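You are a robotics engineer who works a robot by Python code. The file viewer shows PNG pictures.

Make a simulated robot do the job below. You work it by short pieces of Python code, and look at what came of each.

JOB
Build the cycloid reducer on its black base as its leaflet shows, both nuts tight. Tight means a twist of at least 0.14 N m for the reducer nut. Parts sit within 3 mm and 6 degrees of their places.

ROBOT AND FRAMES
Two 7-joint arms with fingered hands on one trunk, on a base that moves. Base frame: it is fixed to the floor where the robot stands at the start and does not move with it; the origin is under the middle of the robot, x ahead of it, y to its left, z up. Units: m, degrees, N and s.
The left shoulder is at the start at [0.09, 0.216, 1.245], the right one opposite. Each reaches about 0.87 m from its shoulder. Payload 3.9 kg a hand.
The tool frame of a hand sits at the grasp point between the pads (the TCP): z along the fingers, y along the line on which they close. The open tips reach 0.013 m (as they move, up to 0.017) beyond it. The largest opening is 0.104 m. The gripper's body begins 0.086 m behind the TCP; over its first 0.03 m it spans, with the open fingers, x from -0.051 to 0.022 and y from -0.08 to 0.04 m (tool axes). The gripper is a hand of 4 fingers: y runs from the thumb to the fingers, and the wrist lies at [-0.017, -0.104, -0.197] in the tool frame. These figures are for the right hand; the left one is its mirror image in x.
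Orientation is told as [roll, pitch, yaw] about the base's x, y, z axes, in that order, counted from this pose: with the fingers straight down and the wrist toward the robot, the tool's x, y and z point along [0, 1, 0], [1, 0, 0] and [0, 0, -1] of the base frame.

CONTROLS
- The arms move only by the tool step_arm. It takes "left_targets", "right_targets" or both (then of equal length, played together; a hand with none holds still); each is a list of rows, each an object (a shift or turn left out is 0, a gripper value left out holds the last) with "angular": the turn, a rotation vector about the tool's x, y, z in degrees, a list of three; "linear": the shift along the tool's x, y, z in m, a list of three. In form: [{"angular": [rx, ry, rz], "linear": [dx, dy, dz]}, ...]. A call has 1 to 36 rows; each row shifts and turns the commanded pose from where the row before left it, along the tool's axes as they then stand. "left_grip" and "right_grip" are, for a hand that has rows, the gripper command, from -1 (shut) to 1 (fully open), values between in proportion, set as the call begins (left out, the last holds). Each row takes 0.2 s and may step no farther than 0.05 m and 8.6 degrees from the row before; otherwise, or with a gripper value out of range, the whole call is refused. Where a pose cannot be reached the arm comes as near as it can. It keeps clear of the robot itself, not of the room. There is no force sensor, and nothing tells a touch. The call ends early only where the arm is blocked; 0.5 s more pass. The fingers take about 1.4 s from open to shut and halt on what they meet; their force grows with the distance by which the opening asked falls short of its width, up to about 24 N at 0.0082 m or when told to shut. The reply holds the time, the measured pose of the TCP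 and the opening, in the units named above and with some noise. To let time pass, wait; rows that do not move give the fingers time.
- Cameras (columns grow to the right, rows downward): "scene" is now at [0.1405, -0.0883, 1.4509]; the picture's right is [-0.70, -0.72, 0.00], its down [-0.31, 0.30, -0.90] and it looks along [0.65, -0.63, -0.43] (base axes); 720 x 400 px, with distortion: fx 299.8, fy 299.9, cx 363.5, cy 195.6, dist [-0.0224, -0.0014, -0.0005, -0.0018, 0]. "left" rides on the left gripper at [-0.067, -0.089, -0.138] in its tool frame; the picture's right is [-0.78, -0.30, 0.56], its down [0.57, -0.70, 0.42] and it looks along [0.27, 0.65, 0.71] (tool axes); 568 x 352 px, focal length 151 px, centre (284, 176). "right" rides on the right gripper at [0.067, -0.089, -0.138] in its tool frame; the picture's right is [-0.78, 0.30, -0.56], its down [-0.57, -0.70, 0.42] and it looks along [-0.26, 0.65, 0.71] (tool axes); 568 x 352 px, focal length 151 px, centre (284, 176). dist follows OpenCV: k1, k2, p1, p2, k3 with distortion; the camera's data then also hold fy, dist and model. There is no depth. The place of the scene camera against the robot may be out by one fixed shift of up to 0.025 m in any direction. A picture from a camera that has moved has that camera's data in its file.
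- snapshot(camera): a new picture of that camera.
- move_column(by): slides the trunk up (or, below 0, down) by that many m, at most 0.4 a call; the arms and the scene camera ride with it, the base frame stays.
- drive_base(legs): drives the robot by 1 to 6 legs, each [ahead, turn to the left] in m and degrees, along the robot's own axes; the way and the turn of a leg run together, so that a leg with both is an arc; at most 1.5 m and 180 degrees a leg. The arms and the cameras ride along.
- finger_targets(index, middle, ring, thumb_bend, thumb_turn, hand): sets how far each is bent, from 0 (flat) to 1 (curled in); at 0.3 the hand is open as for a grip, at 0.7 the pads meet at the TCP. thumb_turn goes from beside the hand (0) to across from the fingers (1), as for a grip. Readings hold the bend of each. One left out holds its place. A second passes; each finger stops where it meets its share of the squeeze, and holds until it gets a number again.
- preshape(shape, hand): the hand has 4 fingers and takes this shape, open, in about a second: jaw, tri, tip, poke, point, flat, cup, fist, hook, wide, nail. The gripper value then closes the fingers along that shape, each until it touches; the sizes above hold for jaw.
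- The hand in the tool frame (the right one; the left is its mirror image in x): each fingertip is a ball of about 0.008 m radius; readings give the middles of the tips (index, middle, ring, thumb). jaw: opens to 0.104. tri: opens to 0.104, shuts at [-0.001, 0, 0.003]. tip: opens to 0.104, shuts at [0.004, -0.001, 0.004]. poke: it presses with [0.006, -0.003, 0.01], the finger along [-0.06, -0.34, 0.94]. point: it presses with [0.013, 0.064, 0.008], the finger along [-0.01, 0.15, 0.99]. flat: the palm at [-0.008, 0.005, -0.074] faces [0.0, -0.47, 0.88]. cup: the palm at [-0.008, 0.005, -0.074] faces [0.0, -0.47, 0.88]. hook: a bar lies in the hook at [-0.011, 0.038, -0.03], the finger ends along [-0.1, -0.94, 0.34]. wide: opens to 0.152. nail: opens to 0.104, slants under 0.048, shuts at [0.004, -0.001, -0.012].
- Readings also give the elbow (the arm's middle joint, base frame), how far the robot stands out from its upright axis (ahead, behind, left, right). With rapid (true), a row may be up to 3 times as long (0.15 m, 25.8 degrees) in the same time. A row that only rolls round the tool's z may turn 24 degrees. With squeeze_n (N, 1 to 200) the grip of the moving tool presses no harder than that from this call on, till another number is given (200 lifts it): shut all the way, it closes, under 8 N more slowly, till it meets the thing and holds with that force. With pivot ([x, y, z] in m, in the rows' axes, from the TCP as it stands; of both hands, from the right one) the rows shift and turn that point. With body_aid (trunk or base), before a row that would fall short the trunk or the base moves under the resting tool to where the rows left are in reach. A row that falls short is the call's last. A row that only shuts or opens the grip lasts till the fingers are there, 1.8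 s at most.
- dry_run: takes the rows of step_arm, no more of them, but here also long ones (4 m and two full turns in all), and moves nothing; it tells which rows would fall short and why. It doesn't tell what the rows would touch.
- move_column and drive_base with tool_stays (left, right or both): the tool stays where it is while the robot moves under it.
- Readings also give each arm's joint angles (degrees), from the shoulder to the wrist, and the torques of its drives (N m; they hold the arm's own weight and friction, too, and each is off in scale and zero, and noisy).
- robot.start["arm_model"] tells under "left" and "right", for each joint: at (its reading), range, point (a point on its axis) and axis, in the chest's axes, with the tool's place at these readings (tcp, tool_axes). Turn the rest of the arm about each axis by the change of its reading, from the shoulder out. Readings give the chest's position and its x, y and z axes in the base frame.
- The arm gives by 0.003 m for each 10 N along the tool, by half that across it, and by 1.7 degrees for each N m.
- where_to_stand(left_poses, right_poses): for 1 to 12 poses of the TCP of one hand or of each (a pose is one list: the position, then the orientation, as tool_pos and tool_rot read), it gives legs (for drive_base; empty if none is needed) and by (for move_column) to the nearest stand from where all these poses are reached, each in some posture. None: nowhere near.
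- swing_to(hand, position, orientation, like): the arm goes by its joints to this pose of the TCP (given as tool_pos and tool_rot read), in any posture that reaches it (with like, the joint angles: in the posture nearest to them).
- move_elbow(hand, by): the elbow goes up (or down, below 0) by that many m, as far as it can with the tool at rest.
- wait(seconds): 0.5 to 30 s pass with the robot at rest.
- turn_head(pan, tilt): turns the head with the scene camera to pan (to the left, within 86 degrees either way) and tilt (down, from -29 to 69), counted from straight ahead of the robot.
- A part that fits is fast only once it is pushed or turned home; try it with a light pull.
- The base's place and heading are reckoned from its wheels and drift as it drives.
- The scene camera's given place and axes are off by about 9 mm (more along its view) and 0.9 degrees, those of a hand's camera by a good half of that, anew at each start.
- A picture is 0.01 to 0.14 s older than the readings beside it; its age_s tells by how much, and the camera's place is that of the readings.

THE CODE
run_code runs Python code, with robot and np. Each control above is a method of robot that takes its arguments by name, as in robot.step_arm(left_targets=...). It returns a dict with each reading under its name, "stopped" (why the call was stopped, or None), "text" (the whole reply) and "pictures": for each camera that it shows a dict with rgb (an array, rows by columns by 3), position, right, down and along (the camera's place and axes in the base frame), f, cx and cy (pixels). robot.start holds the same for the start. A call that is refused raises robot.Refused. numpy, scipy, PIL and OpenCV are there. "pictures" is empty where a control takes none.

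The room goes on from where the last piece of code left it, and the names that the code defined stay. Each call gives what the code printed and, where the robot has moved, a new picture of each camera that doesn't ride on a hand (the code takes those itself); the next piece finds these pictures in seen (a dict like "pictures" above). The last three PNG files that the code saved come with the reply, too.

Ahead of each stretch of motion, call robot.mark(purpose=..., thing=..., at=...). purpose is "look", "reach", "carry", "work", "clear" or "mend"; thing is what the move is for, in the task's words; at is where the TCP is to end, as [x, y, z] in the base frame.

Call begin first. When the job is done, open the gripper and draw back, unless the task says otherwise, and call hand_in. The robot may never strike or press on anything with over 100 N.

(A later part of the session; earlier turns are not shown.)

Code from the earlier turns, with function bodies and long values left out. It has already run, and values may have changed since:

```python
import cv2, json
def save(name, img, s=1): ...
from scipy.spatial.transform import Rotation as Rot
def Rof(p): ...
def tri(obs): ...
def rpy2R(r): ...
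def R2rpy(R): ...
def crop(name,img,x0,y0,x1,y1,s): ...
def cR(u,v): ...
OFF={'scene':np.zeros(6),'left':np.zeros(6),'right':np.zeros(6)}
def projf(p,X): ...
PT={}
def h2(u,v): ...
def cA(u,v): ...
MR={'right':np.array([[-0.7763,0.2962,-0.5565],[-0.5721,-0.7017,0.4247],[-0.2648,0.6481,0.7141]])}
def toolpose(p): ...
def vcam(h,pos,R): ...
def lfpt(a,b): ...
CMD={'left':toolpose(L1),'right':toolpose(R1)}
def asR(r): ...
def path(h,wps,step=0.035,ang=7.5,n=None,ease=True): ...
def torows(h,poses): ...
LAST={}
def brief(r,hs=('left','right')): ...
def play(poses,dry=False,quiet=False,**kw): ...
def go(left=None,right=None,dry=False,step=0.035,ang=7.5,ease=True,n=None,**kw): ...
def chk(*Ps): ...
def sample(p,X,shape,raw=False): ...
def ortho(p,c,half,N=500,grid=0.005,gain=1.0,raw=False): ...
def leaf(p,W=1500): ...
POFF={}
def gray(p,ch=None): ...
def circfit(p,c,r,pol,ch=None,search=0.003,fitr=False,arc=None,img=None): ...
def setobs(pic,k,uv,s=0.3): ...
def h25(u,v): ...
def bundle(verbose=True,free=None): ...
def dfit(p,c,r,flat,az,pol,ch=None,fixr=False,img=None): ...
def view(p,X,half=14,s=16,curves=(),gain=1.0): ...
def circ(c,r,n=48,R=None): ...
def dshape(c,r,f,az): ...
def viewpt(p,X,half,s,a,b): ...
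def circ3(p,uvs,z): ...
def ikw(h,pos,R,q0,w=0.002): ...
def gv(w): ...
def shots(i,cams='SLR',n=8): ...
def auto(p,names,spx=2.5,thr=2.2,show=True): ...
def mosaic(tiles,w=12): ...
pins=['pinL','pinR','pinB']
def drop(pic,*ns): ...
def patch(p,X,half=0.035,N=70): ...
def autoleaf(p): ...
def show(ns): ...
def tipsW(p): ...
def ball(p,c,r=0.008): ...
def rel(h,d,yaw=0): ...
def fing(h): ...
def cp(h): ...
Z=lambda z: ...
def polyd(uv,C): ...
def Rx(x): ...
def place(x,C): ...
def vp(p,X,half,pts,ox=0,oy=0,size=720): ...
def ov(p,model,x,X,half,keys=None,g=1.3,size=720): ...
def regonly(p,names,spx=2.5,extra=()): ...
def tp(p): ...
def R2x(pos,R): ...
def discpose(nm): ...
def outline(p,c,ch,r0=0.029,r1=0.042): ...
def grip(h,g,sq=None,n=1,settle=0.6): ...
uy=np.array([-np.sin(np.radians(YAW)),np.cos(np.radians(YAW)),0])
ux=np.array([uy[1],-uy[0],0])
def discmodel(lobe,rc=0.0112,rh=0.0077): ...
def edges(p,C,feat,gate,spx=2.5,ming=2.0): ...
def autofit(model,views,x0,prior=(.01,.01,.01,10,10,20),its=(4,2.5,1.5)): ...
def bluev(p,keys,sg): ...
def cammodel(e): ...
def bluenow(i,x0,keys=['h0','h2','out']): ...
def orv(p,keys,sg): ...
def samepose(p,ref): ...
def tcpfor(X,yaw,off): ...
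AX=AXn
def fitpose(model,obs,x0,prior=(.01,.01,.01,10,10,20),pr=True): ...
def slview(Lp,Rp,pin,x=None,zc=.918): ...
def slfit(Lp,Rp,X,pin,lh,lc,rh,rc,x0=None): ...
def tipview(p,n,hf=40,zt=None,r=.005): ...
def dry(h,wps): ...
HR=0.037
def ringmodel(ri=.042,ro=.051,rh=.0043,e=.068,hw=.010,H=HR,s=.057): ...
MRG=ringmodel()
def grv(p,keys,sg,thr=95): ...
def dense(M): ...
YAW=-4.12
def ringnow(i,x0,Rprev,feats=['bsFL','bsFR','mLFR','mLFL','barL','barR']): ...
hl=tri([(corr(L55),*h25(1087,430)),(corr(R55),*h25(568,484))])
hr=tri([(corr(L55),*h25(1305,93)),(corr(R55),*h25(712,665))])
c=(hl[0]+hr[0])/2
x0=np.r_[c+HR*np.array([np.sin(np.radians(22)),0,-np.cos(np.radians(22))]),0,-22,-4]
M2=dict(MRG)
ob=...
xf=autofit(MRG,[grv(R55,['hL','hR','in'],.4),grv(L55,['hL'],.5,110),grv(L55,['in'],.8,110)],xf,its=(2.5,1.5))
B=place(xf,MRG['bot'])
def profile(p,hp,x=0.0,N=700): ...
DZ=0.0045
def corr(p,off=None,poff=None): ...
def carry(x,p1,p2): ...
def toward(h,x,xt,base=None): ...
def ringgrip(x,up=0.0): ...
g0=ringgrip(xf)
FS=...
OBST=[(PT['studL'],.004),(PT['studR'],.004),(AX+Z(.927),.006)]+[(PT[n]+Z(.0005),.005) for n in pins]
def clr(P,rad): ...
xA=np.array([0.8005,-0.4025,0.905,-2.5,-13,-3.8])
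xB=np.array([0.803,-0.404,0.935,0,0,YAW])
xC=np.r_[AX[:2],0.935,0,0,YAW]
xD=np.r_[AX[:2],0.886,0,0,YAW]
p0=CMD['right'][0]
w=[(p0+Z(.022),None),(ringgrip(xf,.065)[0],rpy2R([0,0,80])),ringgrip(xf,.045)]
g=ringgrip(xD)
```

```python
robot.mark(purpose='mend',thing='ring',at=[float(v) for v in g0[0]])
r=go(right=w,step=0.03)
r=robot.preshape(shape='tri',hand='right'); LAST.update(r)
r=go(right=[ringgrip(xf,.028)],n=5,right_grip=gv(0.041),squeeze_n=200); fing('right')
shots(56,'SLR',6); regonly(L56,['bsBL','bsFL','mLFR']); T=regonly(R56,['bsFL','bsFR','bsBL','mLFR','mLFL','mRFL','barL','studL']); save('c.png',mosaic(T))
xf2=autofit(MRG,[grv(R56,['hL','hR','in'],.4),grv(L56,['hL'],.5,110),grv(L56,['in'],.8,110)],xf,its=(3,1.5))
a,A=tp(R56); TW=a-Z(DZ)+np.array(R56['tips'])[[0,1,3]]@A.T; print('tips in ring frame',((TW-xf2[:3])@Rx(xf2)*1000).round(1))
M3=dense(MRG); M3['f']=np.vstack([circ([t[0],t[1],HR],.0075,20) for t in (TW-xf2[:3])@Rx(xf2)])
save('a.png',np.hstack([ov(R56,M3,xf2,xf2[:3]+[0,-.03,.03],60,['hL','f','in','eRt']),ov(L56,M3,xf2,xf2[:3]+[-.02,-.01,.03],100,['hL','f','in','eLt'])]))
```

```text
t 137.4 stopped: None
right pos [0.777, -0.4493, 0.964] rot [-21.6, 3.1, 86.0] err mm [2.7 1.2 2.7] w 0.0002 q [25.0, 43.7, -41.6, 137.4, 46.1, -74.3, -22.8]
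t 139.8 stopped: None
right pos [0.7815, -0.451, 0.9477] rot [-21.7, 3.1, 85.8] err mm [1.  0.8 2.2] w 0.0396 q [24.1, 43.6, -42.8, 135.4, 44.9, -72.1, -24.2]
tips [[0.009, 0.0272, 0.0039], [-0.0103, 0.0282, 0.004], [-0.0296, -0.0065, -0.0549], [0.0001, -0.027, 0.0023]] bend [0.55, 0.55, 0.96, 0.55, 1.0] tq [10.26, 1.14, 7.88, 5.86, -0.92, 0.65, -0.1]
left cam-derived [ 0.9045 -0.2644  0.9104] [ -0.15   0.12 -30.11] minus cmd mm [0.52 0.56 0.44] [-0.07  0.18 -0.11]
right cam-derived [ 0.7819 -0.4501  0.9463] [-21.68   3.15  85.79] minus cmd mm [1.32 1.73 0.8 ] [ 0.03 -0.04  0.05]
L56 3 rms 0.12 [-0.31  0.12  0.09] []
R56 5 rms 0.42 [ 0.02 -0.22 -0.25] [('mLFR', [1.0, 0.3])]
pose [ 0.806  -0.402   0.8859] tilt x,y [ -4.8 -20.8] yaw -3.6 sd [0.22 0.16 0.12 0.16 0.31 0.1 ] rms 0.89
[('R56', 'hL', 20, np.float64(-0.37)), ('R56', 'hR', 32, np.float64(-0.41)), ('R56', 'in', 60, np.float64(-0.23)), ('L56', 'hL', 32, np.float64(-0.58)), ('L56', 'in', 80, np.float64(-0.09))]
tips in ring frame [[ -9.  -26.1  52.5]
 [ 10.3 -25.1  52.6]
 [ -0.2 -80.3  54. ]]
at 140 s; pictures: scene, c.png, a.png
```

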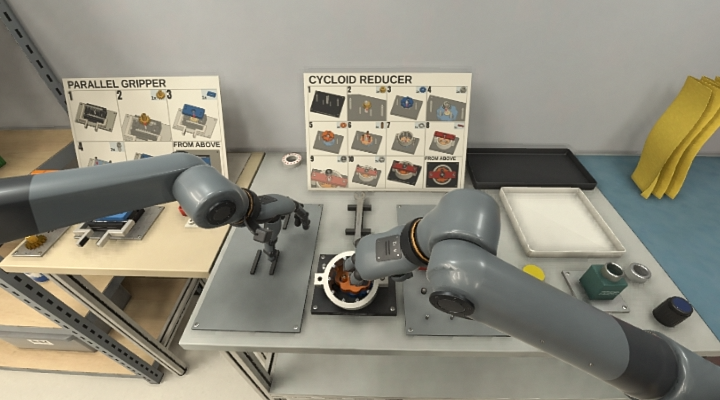

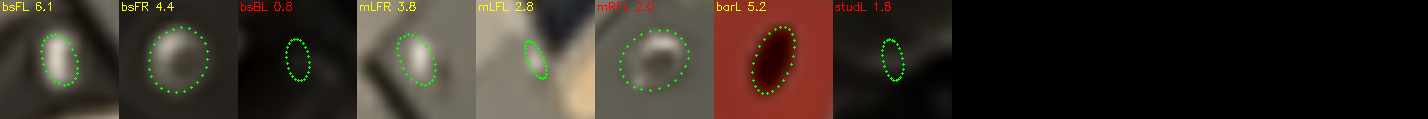

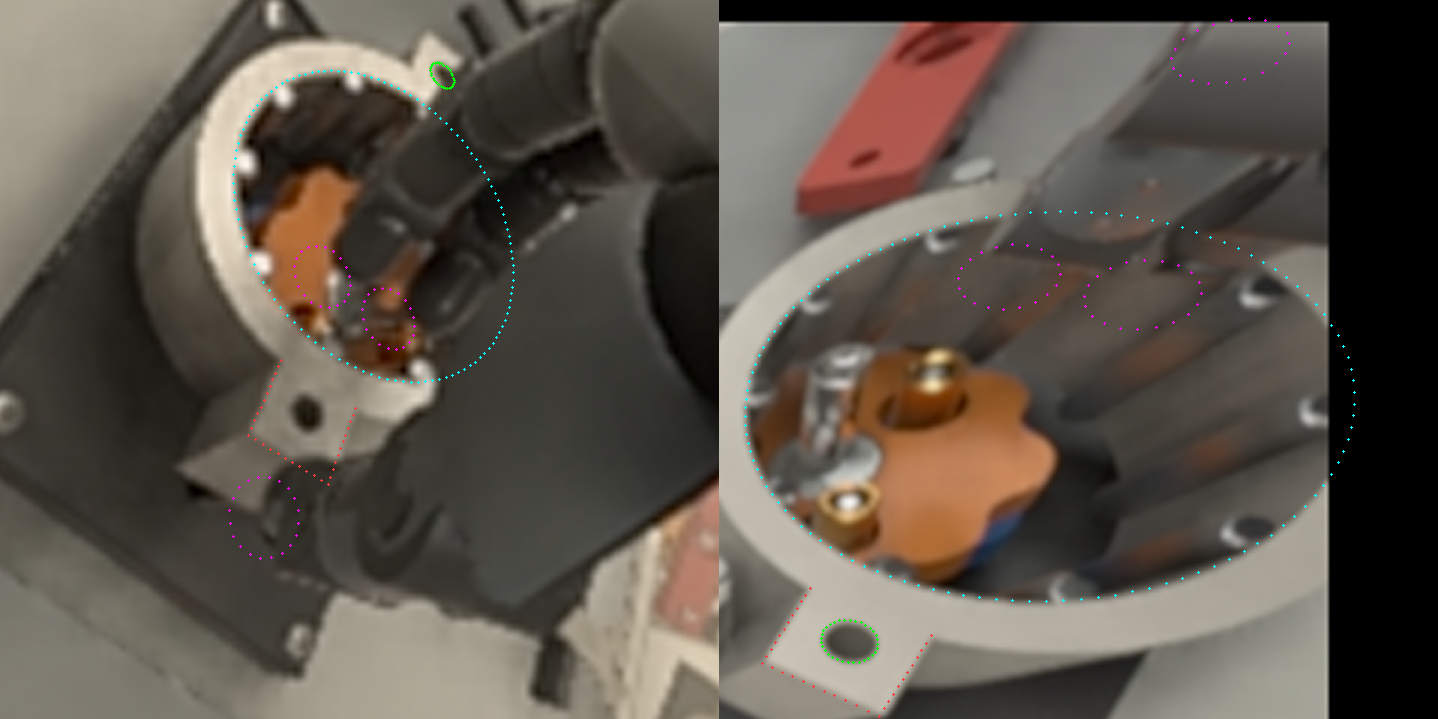

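```python
p0,R0_=CMD['right']; Rr=Rx(xf2)
r=go(right=[(p0+Rr@[-0.0005,-0.002,-0.008],None),(p0+Rr@[-0.0005,-0.002,-0.0272],None)],step=0.008); fing('right'); cp('right')
grip('right',-1,200)
shots(57,'SLR',6); regonly(L57,['bsBL','bsFL','mLFR']); T=regonly(R57,['bsFL','bsFR','mLFR','mLFL','mRFL','barL'])
xf3=autofit(MRG,[grv(R57,['hR','in'],.4),grv(L57,['hL'],.5,110),grv(L57,['in'],.8,110)],xf2,its=(6,3,1.5))
def tipsin(p,x):
    a,A=tp(p); TW=a-Z(DZ)+np.array(p['tips'])[[0,1,3]]@A.T; print('tips in part frame',((TW-x[:3])@Rx(x)*1000).round(1).tolist())
tipsin(R57,xf3)
save('a.png',np.hstack([ov(R57,M3,xf3,xf3[:3]+[0,-.03,.03],60,['hL','hR','in','eRt']),ov(L57,M3,xf3,xf3[:3]+[-.02,-.01,.03],100,['hL','hR','in','eLt'])]))
```

```text
t 141.3 stopped: None
right pos [0.7924, -0.4555, 0.9221] rot [-21.6, 3.1, 85.8] err mm [2.8 0.5 2. ] w 0.0414 q [22.7, 43.7, -44.0, 132.1, 44.0, -68.5, -26.8]
tips [[0.0087, 0.0282, 0.0044], [-0.0103, 0.0282, 0.004], [-0.0291, -0.0065, -0.054], [0.0003, -0.0284, 0.0031]] bend [0.54, 0.54, 0.95, 0.53, 1.0] tq [11.11, 0.76, 7.79, 5.77, -0.89, 0.64, -0.09]
right cam-derived [ 0.7905 -0.4548  0.9211] [-21.66   3.04  85.89] minus cmd mm [0.91 1.26 0.99] [ 0.15 -0.02  0.15]
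t 143.8 stopped: None
right pos [0.7922, -0.4552, 0.9224] rot [-21.7, 3.2, 85.9] err mm [2.6 0.8 2.3] w 0.0223 q [22.7, 43.7, -44.0, 132.1, 44.0, -68.5, -26.8]
tips [[0.0098, 0.0186, 0.0043], [-0.0115, 0.0188, 0.0038], [-0.0299, -0.0052, -0.063], [0.0001, -0.0167, 0.0017]] bend [0.62, 0.61, 1.0, 0.62, 1.0] tq [11.13, 1.19, 8.36, 5.73, -1.15, 0.68, -0.13]
left cam-derived [ 0.904  -0.2648  0.9101] [ -0.16   0.11 -30.25] minus cmd mm [-0.03  0.15  0.05] [-0.08  0.17 -0.25]
right cam-derived [ 0.7903 -0.4545  0.9215] [-21.65   3.09  85.98] minus cmd mm [0.67 1.57 1.32] [ 0.1  -0.01  0.25]
L57 3 rms 0.17 [0.04 0.11 0.16] []
R57 5 rms 0.47 [ 0.36 -0.37 -0.25] []
pose [ 0.8054 -0.403   0.8857] tilt x,y [ -5.5 -20.3] yaw -3.3 sd [0.22 0.23 0.14 0.23 0.32 0.13] rms 0.89
[('R57', 'hR', 4, np.float64(-0.43)), ('R57', 'in', 53, np.float64(-0.24)), ('L57', 'hL', 32, np.float64(-0.57)), ('L57', 'in', 76, np.float64(-0.17))]
tips in part frame [[-10.2, -36.4, 25.0], [11.1, -36.4, 25.9], [-0.8, -71.8, 27.2]]
at 144 s; pictures: scene, a.png
```

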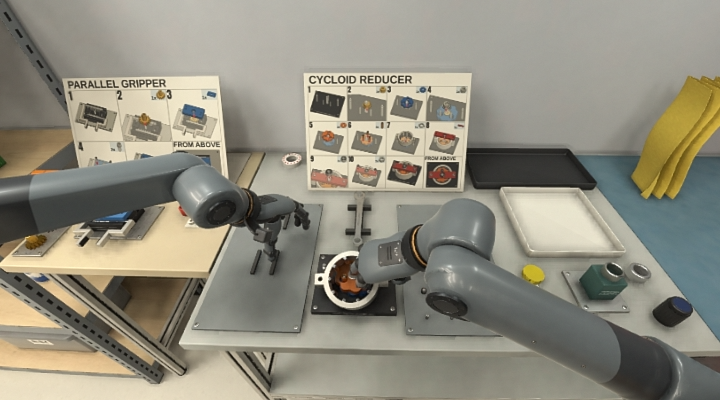

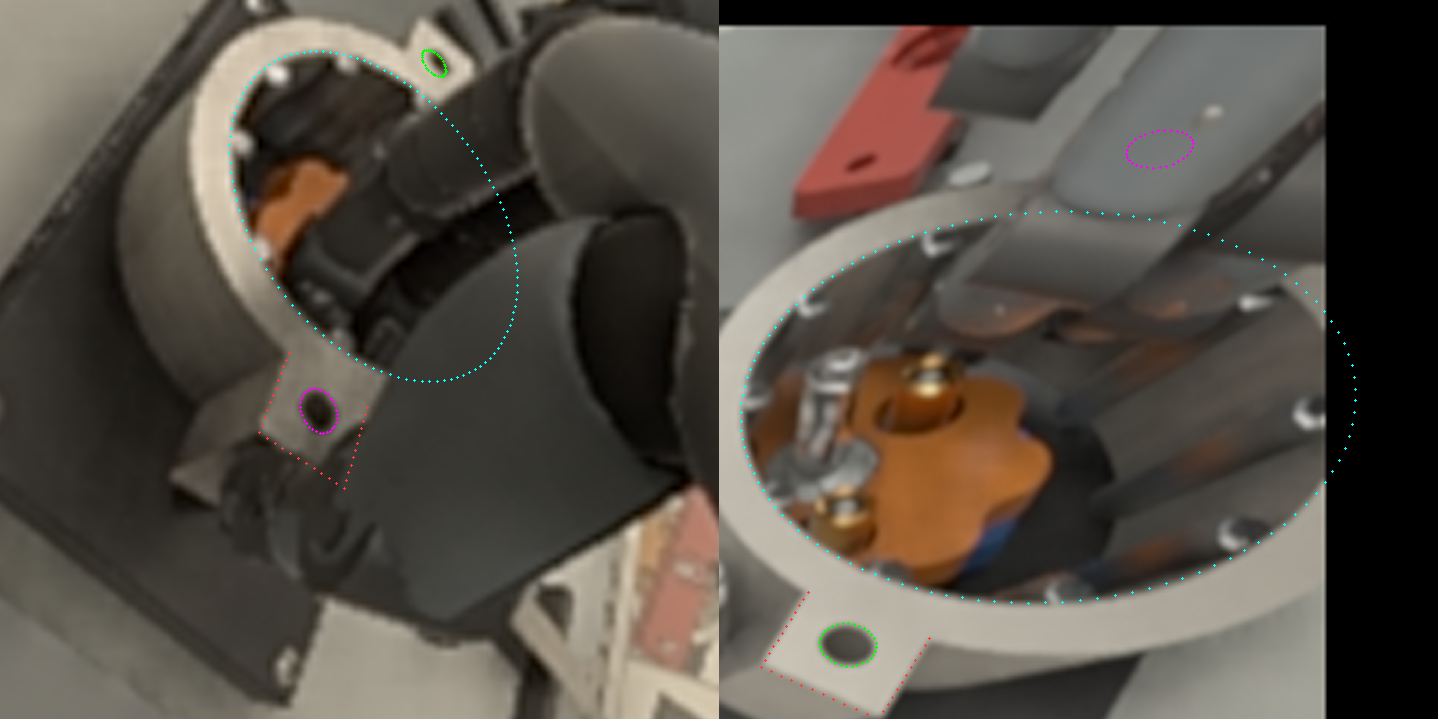

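```python
base=CMD['right']
xA0=np.array([0.8025,-0.403,0.894,-4.5,-18,-3.5]); xA=np.array([0.8005,-0.4035,0.908,-1.5,-12,-3.8])
r=go(right=[toward('right',xf3,xA0),toward('right',xf3,xA)],step=0.007,ang=3); fing('right')
def ringnow(i,x0,Rprev,feats=['bsFL','bsFR','mLFR','mLFL','mRFL','barL'],its=(8,4,2,1.5)):
    Lp,Rp=shots(i,'LR',4); regonly(Lp,['bsBL','bsFL','bsFR','mLFR']); regonly(Rp,feats)
    x1=carry(x0,Rprev,Rp); print('carried',x1.round(4))
    x=autofit(MRG,[grv(Rp,['hR','hL','in'],.4,65),grv(Lp,['hL'],.5,100),grv(Lp,['in'],.8,110)],x1,its=its)
    E=place(x,np.array([[0,.057,0],[0,-.057,0]])); print('off mm',((x[:3]-AX)*1000).round(1),'ear feet minus studs',((E-[PT['studL'],PT['studR']])*1000).round(1).tolist()); tipsin(Rp,x)
    save('a.png',np.hstack([ov(Rp,dense(MRG),x,x[:3]+[0,-.02,.02],65,['hL','hR','in','bot','eLt','eRb','eRt']),ov(Lp,dense(MRG),x,x[:3]+[-.01,.02,.02],110,['hL','hR','in','bot','eLb','eLt','inb'])])); return x
xf4=ringnow(58,xf3,R57)
```

```text
t 145.4 stopped: None
right pos [0.7891, -0.4577, 0.9439] rot [-13.0, -0.2, 85.8] err mm [0.3 0.9 3.3] w 0.0218 q [25.1, 43.9, -37.8, 130.5, 58.6, -71.8, -26.5]
tips [[0.009, 0.0202, 0.0036], [-0.0115, 0.0205, 0.0045], [-0.0297, -0.0057, -0.0634], [0.0, -0.0157, 0.0031]] bend [0.6, 0.6, 1.0, 0.62, 1.0] tq [13.26, 0.33, 10.29, 7.24, -0.85, 1.43, -0.1]
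left cam-derived [ 0.9041 -0.2657  0.9099] [ -0.25   0.19 -30.2 ] minus cmd mm [ 0.07 -0.66 -0.09] [-0.12  0.29 -0.2 ]
right cam-derived [ 0.7895 -0.4582  0.9421] [-13.14  -0.28  85.94] minus cmd mm [0.72 0.42 1.51] [-0.01 -0.05  0.16]
L58 3 rms 0.22 [ 0.54  0.92 -0.08] []
R58 6 rms 0.54 [ 0.13  0.07 -0.49] [('bsFL', [0.9, 1.1]), ('mLFL', [-0.2, 0.9])]
carried [  0.8001  -0.4041   0.9079  -1.6415 -12.0211  -3.8001]
pose [ 0.8025 -0.4055  0.9011] tilt x,y [ -7.9 -13.1] yaw -3.9 sd [0.19 0.12 0.08 0.11 0.26 0.1 ] rms 0.79
[('R58', 'hR', 32, np.float64(-0.3)), ('R58', 'hL', 32, np.float64(-0.14)), ('R58', 'in', 65, np.float64(-0.2)), ('L58', 'hL', 32, np.float64(-0.6)), ('L58', 'in', 69, np.float64(-0.12))]
off mm [-1.610e+01 -1.000e-01  9.011e+02] ear feet minus studs [[-15.7, -0.5, -28.5], [-16.7, 0.7, -14.7]]
tips in part frame [[-10.0, -36.9, 29.4], [10.5, -36.9, 28.3], [-1.6, -72.7, 25.3]]
at 145 s; pictures: scene, a.png
```

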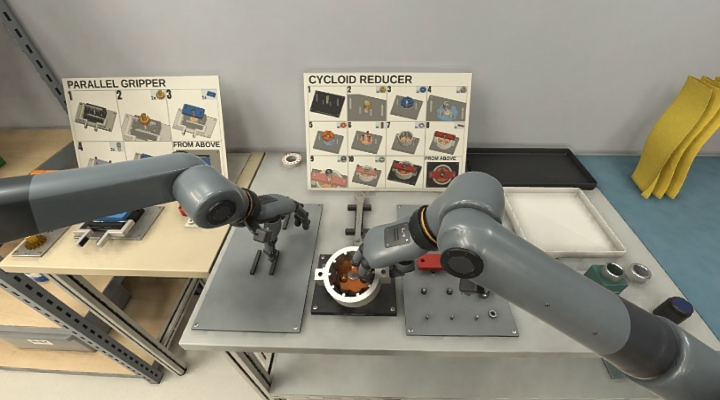

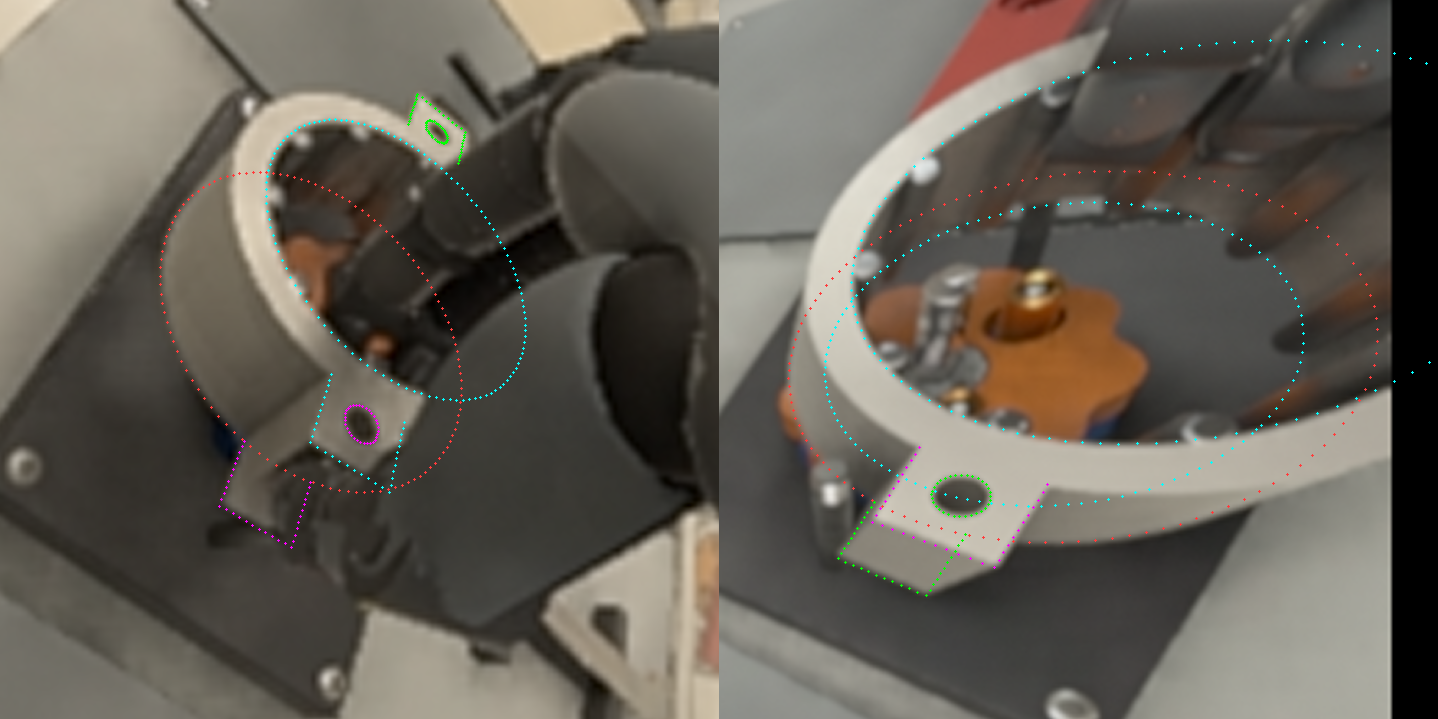

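```python
robot.mark(purpose='carry',thing='ring',at=[0.815,-0.46,0.925])
r=go(right=[toward('right',xf4,np.array([0.803,-0.4055,0.922,-1,-4,-4])),toward('right',xf4,np.array([0.808,-0.4054,0.933,0,0,YAW])),toward('right',xf4,np.r_[AX[0]-.001,AX[1],0.932,0,0,YAW])],step=0.009,ang=4); fing('right')
xf5=ringnow(59,xf4,R58)
```

```text
t 148.0 stopped: None
right pos [0.8115, -0.4621, 0.97] rot [0.6, -7.0, 84.6] err mm [0.4 0.9 3.9] w 0.0218 q [30.3, 41.6, -29.4, 119.6, 79.6, -76.1, -28.6]
tips [[0.0086, 0.0206, 0.0043], [-0.0107, 0.0203, 0.0043], [-0.0301, -0.0048, -0.0652], [0.0012, -0.0156, 0.0023]] bend [0.6, 0.61, 1.0, 0.62, 1.0] tq [15.71, 2.31, 10.87, 6.29, 0.0, 1.32, -0.05]
left cam-derived [ 0.904  -0.2658  0.9099] [ -0.25   0.19 -30.21] minus cmd mm [-0.03 -0.77 -0.09] [-0.12  0.29 -0.21]
right cam-derived [ 0.8118 -0.4626  0.9678] [ 0.53 -6.98 84.65] minus cmd mm [0.7  0.35 1.72] [-0.16 -0.1  -0.03]
L59 3 rms 0.21 [ 0.53  0.85 -0.12] []
R59 5 rms 0.24 [-0.14  0.16  0.08] []
carried [ 0.8173 -0.4052  0.9329 -0.1508 -0.0193 -4.2662]
pose [ 0.8192 -0.4072  0.9315] tilt x,y [-1.7  1.1] yaw -8.2 sd [0.14 0.14 0.07 0.11 0.16 0.11] rms 0.77
[('R59', 'hR', 32, np.float64(-0.39)), ('R59', 'hL', 24, np.float64(-0.06)), ('R59', 'in', 67, np.float64(-0.14)), ('L59', 'hL', 32, np.float64(-0.51)), ('L59', 'in', 73, np.float64(-0.03))]
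off mm [ 6.000e-01 -1.800e+00  9.315e+02] ear feet minus studs [[4.4, -2.3, 6.9], [-3.5, -1.1, 10.5]]
tips in part frame [[-9.8, -36.2, 29.0], [9.5, -35.5, 29.1], [-0.5, -71.8, 25.5]]
at 148 s; pictures: scene, a.png
```

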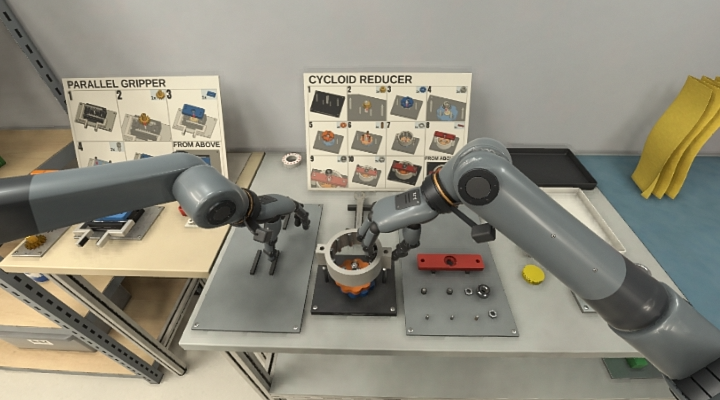

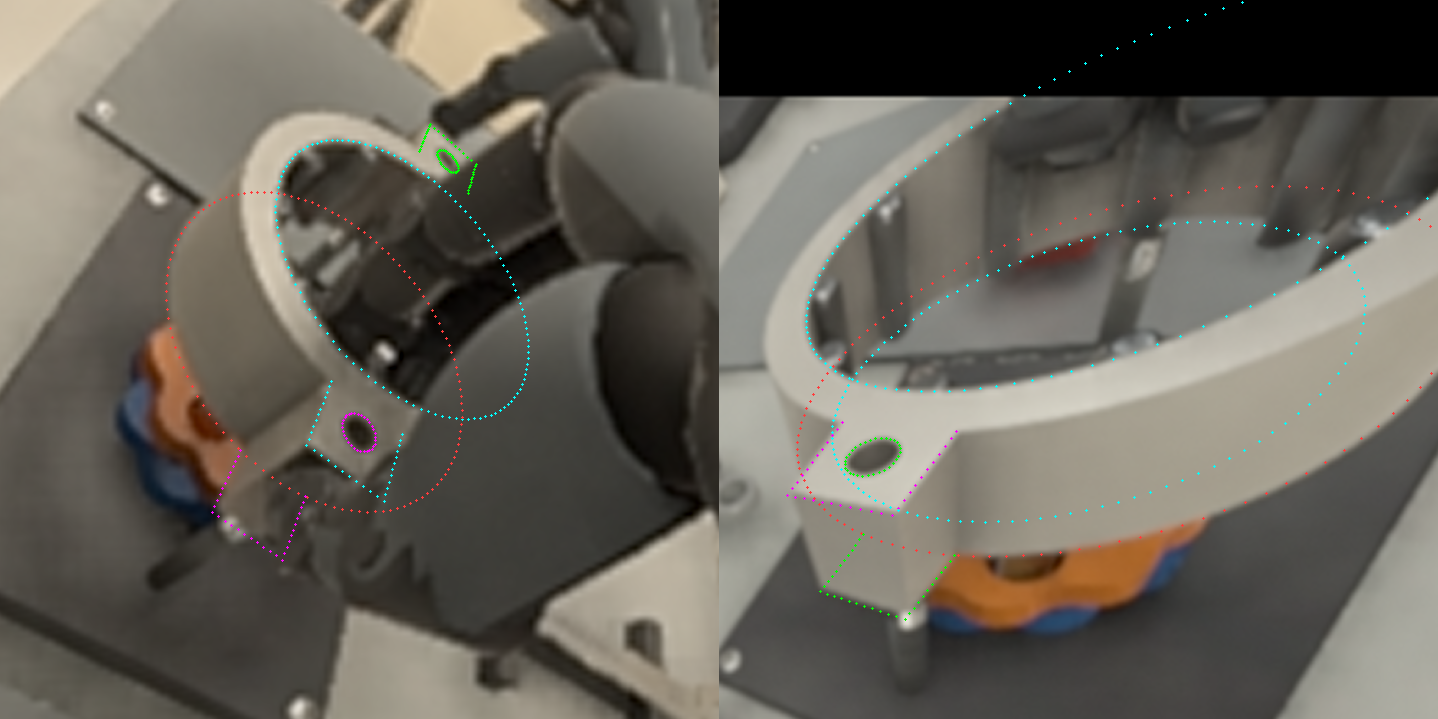

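```python
print(CMD['right'], xf5, AX, YAW)
print({k:(np.shape(v)) for k,v in MRG.items()})
```

```text
(array([ 0.81110908, -0.46299025,  0.96607314]), array([[-9.95739951e-01,  9.22047863e-02,  4.77628197e-04],
       [ 9.15437622e-02,  9.87955152e-01,  1.24757191e-01],
       [ 1.10313349e-02,  1.24269443e-01, -9.92187188e-01]])) [ 0.81923353 -0.40724691  0.93145766 -1.68763256  1.10420999 -8.17861102] [ 0.81866023 -0.40542162  0.        ] -4.12
{'hL': (32, 3), 'hR': (32, 3), 'in': (120, 3), 'out': (120, 3), 'bot': (120, 3), 'inb': (120, 3), 'eLt': (4, 3), 'eLb': (4, 3), 'eRt': (4, 3), 'eRb': (4, 3)}
at 148 s; pictures: none, as the robot has not moved
```

```python
tg=toward('right',xf5,np.r_[AX[:2],0.9272,0,0,YAW]); print(tg[0],R2rpy(tg[1]))
robot.mark(purpose='carry',thing='ring',at=list(map(float,tg[0])))
go(right=[tg],n=3)
xf6=ringnow(60,xf5,R59)
```

```text
[ 0.81400086 -0.46249825  0.95999871] [-0.31699702 -8.92045221 88.85997925]
t 148.9 stopped: None
right pos [0.8142, -0.4619, 0.9638] rot [-0.3, -9.3, 88.9] err mm [0.2 0.6 3.8] w 0.0217 q [30.0, 40.9, -28.8, 117.1, 83.0, -76.0, -35.6]
left cam-derived [ 0.9041 -0.2659  0.9098] [ -0.25   0.19 -30.21] minus cmd mm [ 0.07 -0.86 -0.19] [-0.12  0.29 -0.21]
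right cam-derived [ 0.8148 -0.4618  0.9625] [-0.51 -9.16 89.08] minus cmd mm [0.79 0.7  2.48] [ 0.24 -0.2   0.19]
L60 3 rms 0.22 [ 0.44  0.91 -0.09] []
R60 6 rms 0.38 [-0.26 -0.04 -0.44] [('mLFL', [0.9, 0.5])]
carried [ 0.8186 -0.4051  0.9277  0.3823 -0.0774 -3.9497]
pose [ 0.8182 -0.405   0.927 ] tilt x,y [ 0.  -0.3] yaw -2.6 sd [0.14 0.14 0.07 0.11 0.17 0.11] rms 0.82
[('R60', 'hR', 32, np.float64(-0.44)), ('R60', 'hL', 28, np.float64(-0.08)), ('R60', 'in', 68, np.float64(-0.16)), ('L60', 'hL', 32, np.float64(-0.56)), ('L60', 'in', 72, np.float64(-0.12))]
off mm [-4.00e-01  4.00e-01  9.27e+02] ear feet minus studs [[-2.0, 0.5, 4.2], [1.0, 0.6, 4.2]]
tips in part frame [[-10.8, -36.8, 29.6], [9.3, -36.0, 29.6], [-0.1, -72.9, 26.0]]
at 149 s; pictures: scene, a.png
```

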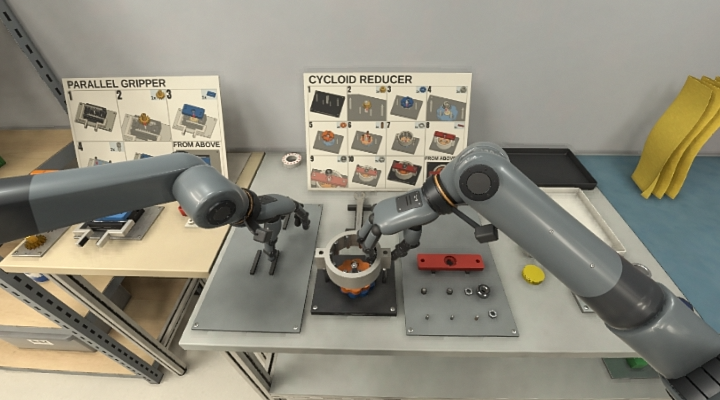

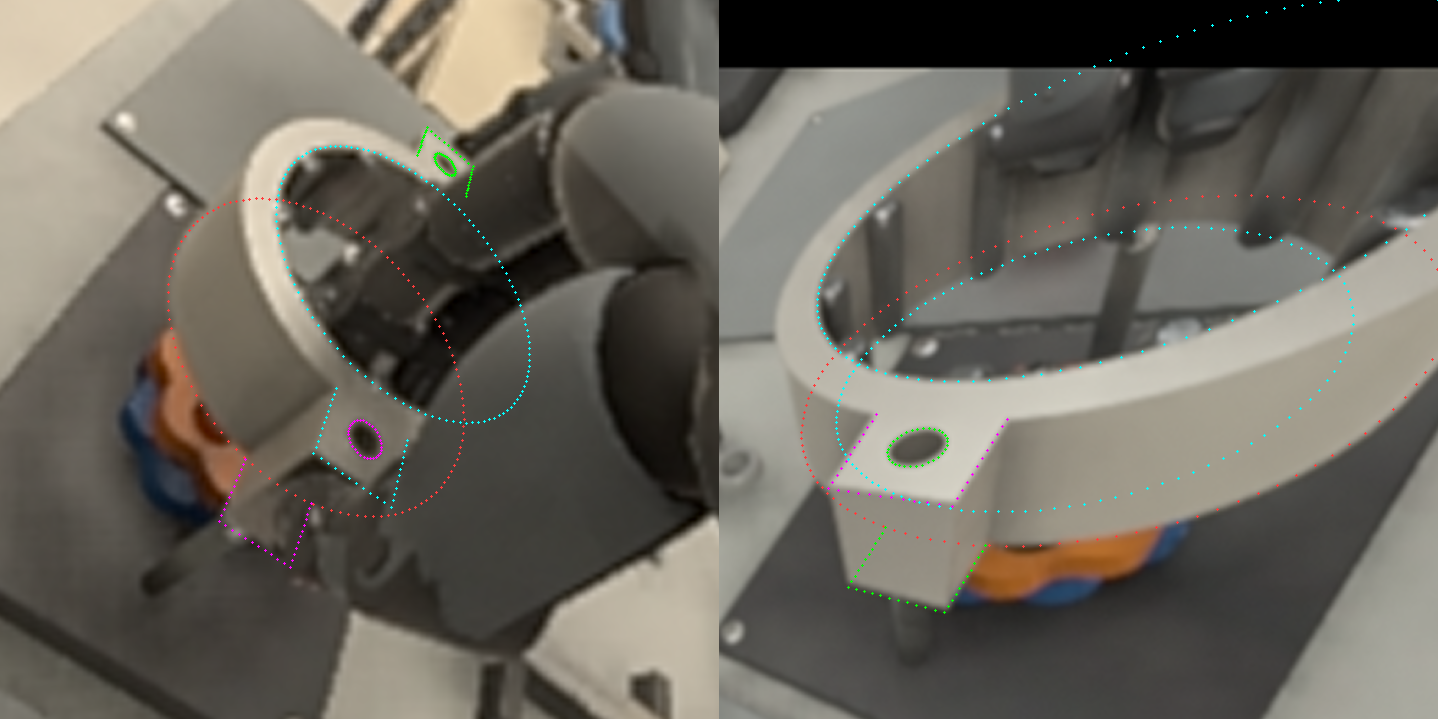

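```python
tg=toward('right',xf6,np.r_[AX[:2],0.9245,0,0,YAW]); print(tg[0],R2rpy(tg[1]))
go(right=[tg],n=2)
xf7=ringnow(61,xf6,R60)
```

```text
[ 0.81310422 -0.46281407  0.95755486] [ 2.62249229e-03 -8.90994531e+00  8.73241127e+01]
t 149.6 stopped: None
right pos [0.8154, -0.462, 0.9615] rot [0.2, -9.0, 87.5] err mm [2.3 0.8 3.9] w 0.0217 q [29.4, 41.0, -28.9, 117.5, 82.3, -75.4, -34.3]
left cam-derived [ 0.904  -0.2658  0.9099] [ -0.25   0.19 -30.21] minus cmd mm [-0.03 -0.77 -0.09] [-0.12  0.29 -0.21]
right cam-derived [ 0.8128 -0.4625  0.9593] [ 3.000e-02 -9.170e+00  8.753e+01] minus cmd mm [-0.33  0.35  1.79] [0.26 0.02 0.21]
L61 3 rms 0.19 [ 0.6   0.9  -0.11] []
R61 6 rms 0.29 [ 0.51  0.05 -0.17] []
carried [ 0.8182 -0.4056  0.9241  0.0213  0.1796 -4.0808]
pose [ 0.8185 -0.4057  0.9241] tilt x,y [-0.   0.1] yaw -4.2 sd [0.14 0.14 0.07 0.11 0.17 0.11] rms 0.78
[('R61', 'hR', 32, np.float64(-0.45)), ('R61', 'hL', 28, np.float64(-0.13)), ('R61', 'in', 67, np.float64(-0.1)), ('L61', 'hL', 32, np.float64(-0.57)), ('L61', 'in', 74, np.float64(-0.07))]
off mm [-2.000e-01 -3.000e-01  9.241e+02] ear feet minus studs [[-0.3, -0.3, 1.3], [-0.3, -0.0, 1.4]]
tips in part frame [[-11.0, -36.7, 29.6], [9.1, -35.9, 29.5], [-0.2, -72.8, 25.9]]
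at 150 s; pictures: scene, a.png
```

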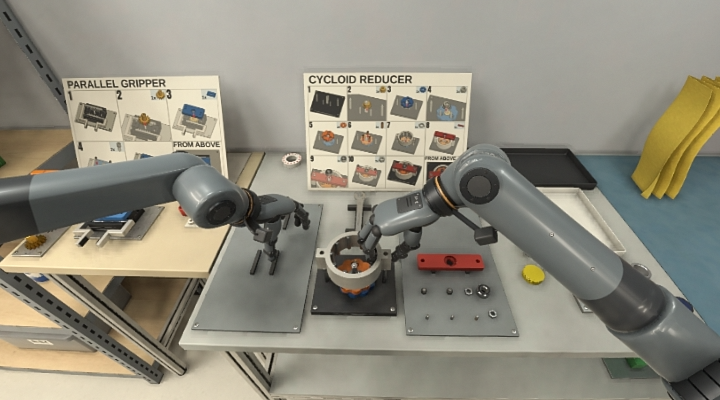

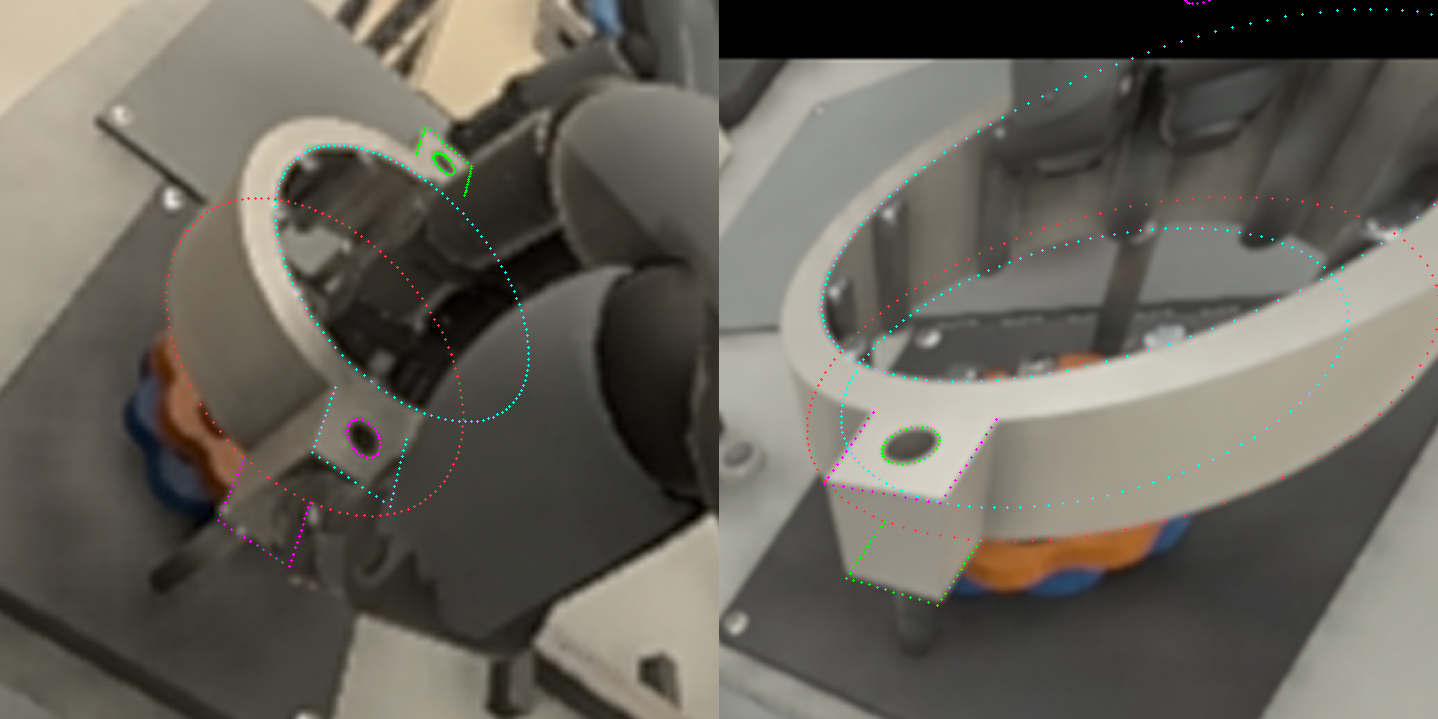

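```python
print(LAST['right_torques'] if 'right_torques' in LAST else [k for k in LAST])
go(right=[rel('right',[0.0002,0.0001,-0.009])],n=4)
xf8=ringnow(62,xf7,R61)
```

```text
['stopped', 'text', 'time', 'left_tool_pos', 'left_tool_rot', 'left_width', 'left_shape', 'left_bend', 'left_fingertips', 'left_joint angles', 'left_joint torques', 'left_elbow', 'right_tool_pos', 'right_tool_rot', 'right_width', 'right_shape', 'right_bend', 'right_fingertips', 'right_joint angles', 'right_joint torques', 'right_elbow', "left joints allow a turn about the tool's z of", "right joints allow a turn about the tool's z of", 'trunk travel left (down, up)', 'robot x, y, heading', 'stands out', 'chest position', 'chest axes', 'head pan, tilt', 'pictures']
t 150.7 stopped: None
right pos [0.8148, -0.4616, 0.9514] rot [0.2, -9.0, 87.5] err mm [1.5 1.1 2.8] w 0.0217 q [28.9, 40.7, -29.6, 116.9, 81.6, -74.7, -35.1]
left cam-derived [ 0.904  -0.2659  0.9099] [ -0.25   0.19 -30.21] minus cmd mm [-0.02 -0.86 -0.08] [-0.12  0.29 -0.21]
right cam-derived [ 0.8145 -0.4626  0.95  ] [ 0.2  -9.19 87.52] minus cmd mm [1.19 0.13 1.43] [0.28 0.18 0.23]
L62 3 rms 0.23 [ 0.53  0.95 -0.09] []
R62 6 rms 0.35 [-0.47  0.52 -0.13] []
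carried [ 0.8189 -0.4053  0.9149  0.019   0.2813 -4.1275]
pose [ 0.8184 -0.4057  0.9143] tilt x,y [-0.8  0.2] yaw -4.2 sd [0.09 0.11 0.06 0.09 0.15 0.1 ] rms 0.92
[('R62', 'hR', 32, np.float64(-0.46)), ('R62', 'hL', 32, np.float64(-0.23)), ('R62', 'in', 67, np.float64(-0.23)), ('L62', 'hL', 32, np.float64(-0.58)), ('L62', 'in', 95, np.float64(0.09))]
off mm [-3.000e-01 -3.000e-01  9.143e+02] ear feet minus studs [[-0.3, -0.3, -9.2], [-0.4, -0.0, -7.6]]
tips in part frame [[-10.3, -36.7, 29.6], [9.7, -35.8, 29.5], [0.4, -72.7, 25.4]]
at 151 s; pictures: scene, a.png
```

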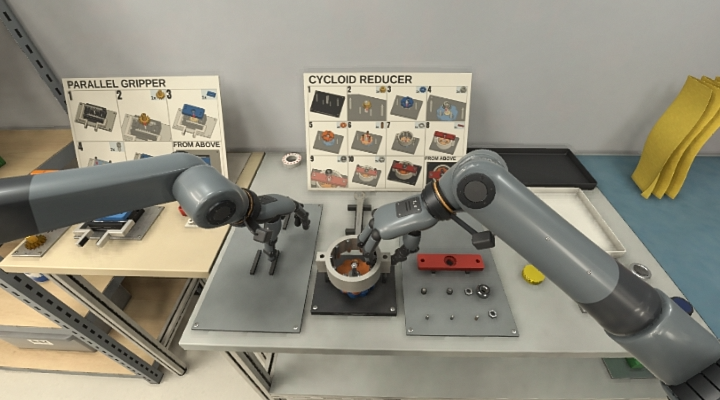

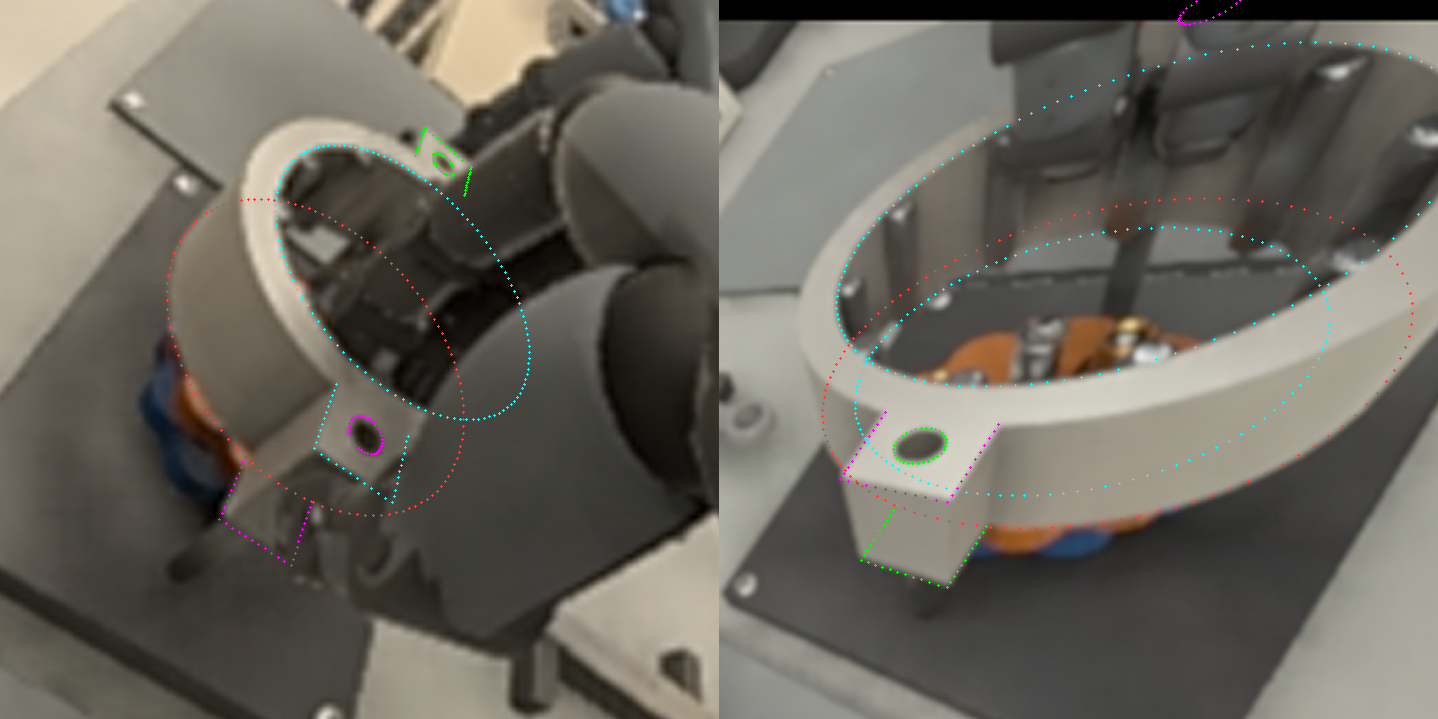

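```python
for k in ['pinL','pinR','pinB']:
    d=PT[k]-np.r_[AX[:2],0]; print(k,round(d@ux*1000,1),round(d@uy*1000,1),d[2].round(4))
print(np.round(LAST['right_joint torques'],2))
go(right=[rel('right',[0,0,-0.0245])],n=6)
print(np.round(LAST['right_joint torques'],2))
xf9=ringnow(63,xf8,R62)
```

```text
pinL -11.4 19.6 0.9015
pinR -11.4 -19.4 0.9014
pinB 22.5 0.2 0.9013
[15.1   1.37 10.43  6.92  0.2   1.42 -0.05]
t 152.4 stopped: None
right pos [0.8161, -0.4612, 0.9265] rot [0.0, -9.0, 87.4] err mm [2.8 1.5 2.4] w 0.0217 q [27.2, 40.2, -31.3, 115.5, 79.8, -72.8, -37.4]
[14.21  1.77 10.06  7.6   0.5   1.1  -0.05]
left cam-derived [ 0.9043 -0.2656  0.9099] [ -0.25   0.19 -30.19] minus cmd mm [ 0.26 -0.64 -0.09] [-0.12  0.29 -0.19]
right cam-derived [ 0.8143 -0.4629  0.9248] [ 1.000e-02 -9.000e+00  8.754e+01] minus cmd mm [ 0.99 -0.2   0.79] [0.09 0.01 0.22]
L63 3 rms 0.21 [ 0.38  0.95 -0.07] []
R63 6 rms 0.34 [-0.44  1.18  0.1 ] []
carried [ 0.8183 -0.4055  0.8893 -0.9545  0.0388 -4.2181]
pose [ 0.8186 -0.4063  0.8891] tilt x,y [-1.9  0.4] yaw -4.1 sd [0.12 0.12 0.07 0.1  0.19 0.09] rms 0.63
[('R63', 'hR', 32, np.float64(-0.42)), ('R63', 'hL', 25, np.float64(-0.04)), ('R63', 'in', 63, np.float64(-0.19)), ('L63', 'hL', 32, np.float64(-0.05)), ('L63', 'in', 94, np.float64(-0.0))]
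off mm [-1.000e-01 -9.000e-01  8.891e+02] ear feet minus studs [[-0.2, -0.9, -35.6], [-0.1, -0.6, -31.8]]
tips in part frame [[-10.9, -36.3, 29.2], [9.2, -35.5, 29.2], [-1.1, -73.2, 24.2]]
at 152 s; pictures: scene, a.png
```

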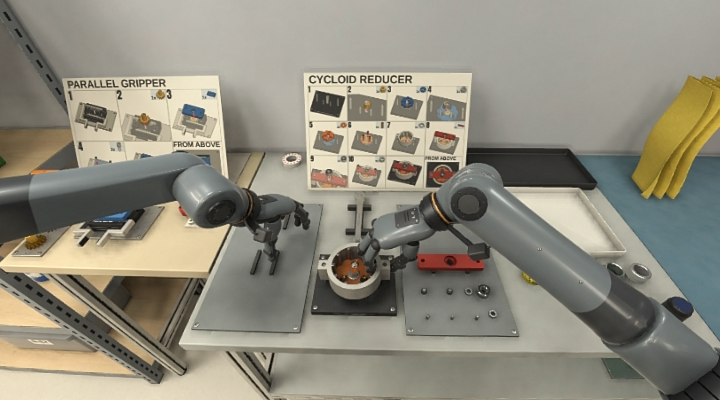

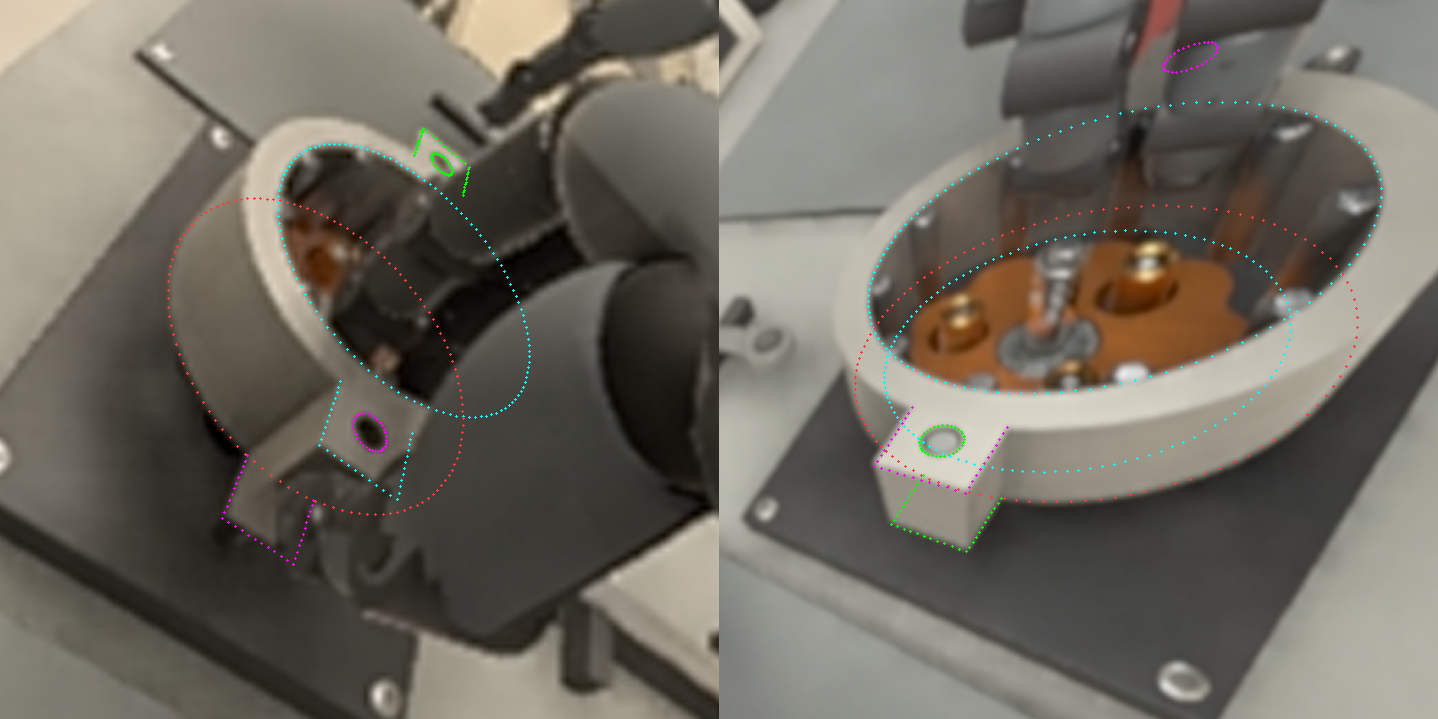

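```python
tg=toward('right',xf9,np.r_[xf9[0],xf9[1]+0.0006,0.8785,-0.2,xf9[4],xf9[5]]); print(tg[0],R2rpy(tg[1]))
go(right=[tg],n=4)
print(np.round(LAST['right_joint torques'],2))
xf10=ringnow(64,xf9,R63)
```

```text
[ 0.81329765 -0.46299587  0.91181102] [ 8.36386778e-02 -1.06127433e+01  8.73037654e+01]
t 153.4 stopped: None
right pos [0.8143, -0.4618, 0.917] rot [0.2, -10.6, 87.3] err mm [1.  1.2 5.2] w 0.0217 q [25.7, 39.8, -31.1, 114.5, 80.4, -71.3, -39.5]
[14.37  0.57  9.69  7.37  0.56  1.05 -0.03]
left cam-derived [ 0.9041 -0.2661  0.9099] [ -0.25   0.2  -30.22] minus cmd mm [ 0.05 -1.07 -0.1 ] [-0.11  0.3  -0.22]
right cam-derived [ 0.8137 -0.4622  0.916 ] [  0.11 -10.56  87.32] minus cmd mm [0.43 0.84 4.15] [-0.05  0.03  0.02]
L64 3 rms 0.23 [ 0.52  0.99 -0.1 ] []
R64 6 rms 0.33 [-0.3   0.24 -0.77] []
carried [ 0.8184 -0.4058  0.8807 -0.3802  0.4738 -4.3423]
pose [ 0.8185 -0.4063  0.8795] tilt x,y [-1.7  0. ] yaw -3.9 sd [0.13 0.13 0.09 0.13 0.22 0.12] rms 0.84
[('R64', 'hR', 11, np.float64(0.55)), ('R64', 'hL', 18, np.float64(0.1)), ('R64', 'in', 62, np.float64(-0.1)), ('L64', 'hL', 26, np.float64(-0.05)), ('L64', 'in', 93, np.float64(-0.15))]
off mm [-1.000e-01 -9.000e-01  8.795e+02] ear feet minus studs [[-0.5, -0.9, -44.9], [0.0, -0.6, -41.5]]
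tips in part frame [[-11.1, -36.4, 29.6], [9.0, -35.8, 29.5], [-1.6, -73.2, 23.7]]
at 153 s; pictures: scene, a.png
```

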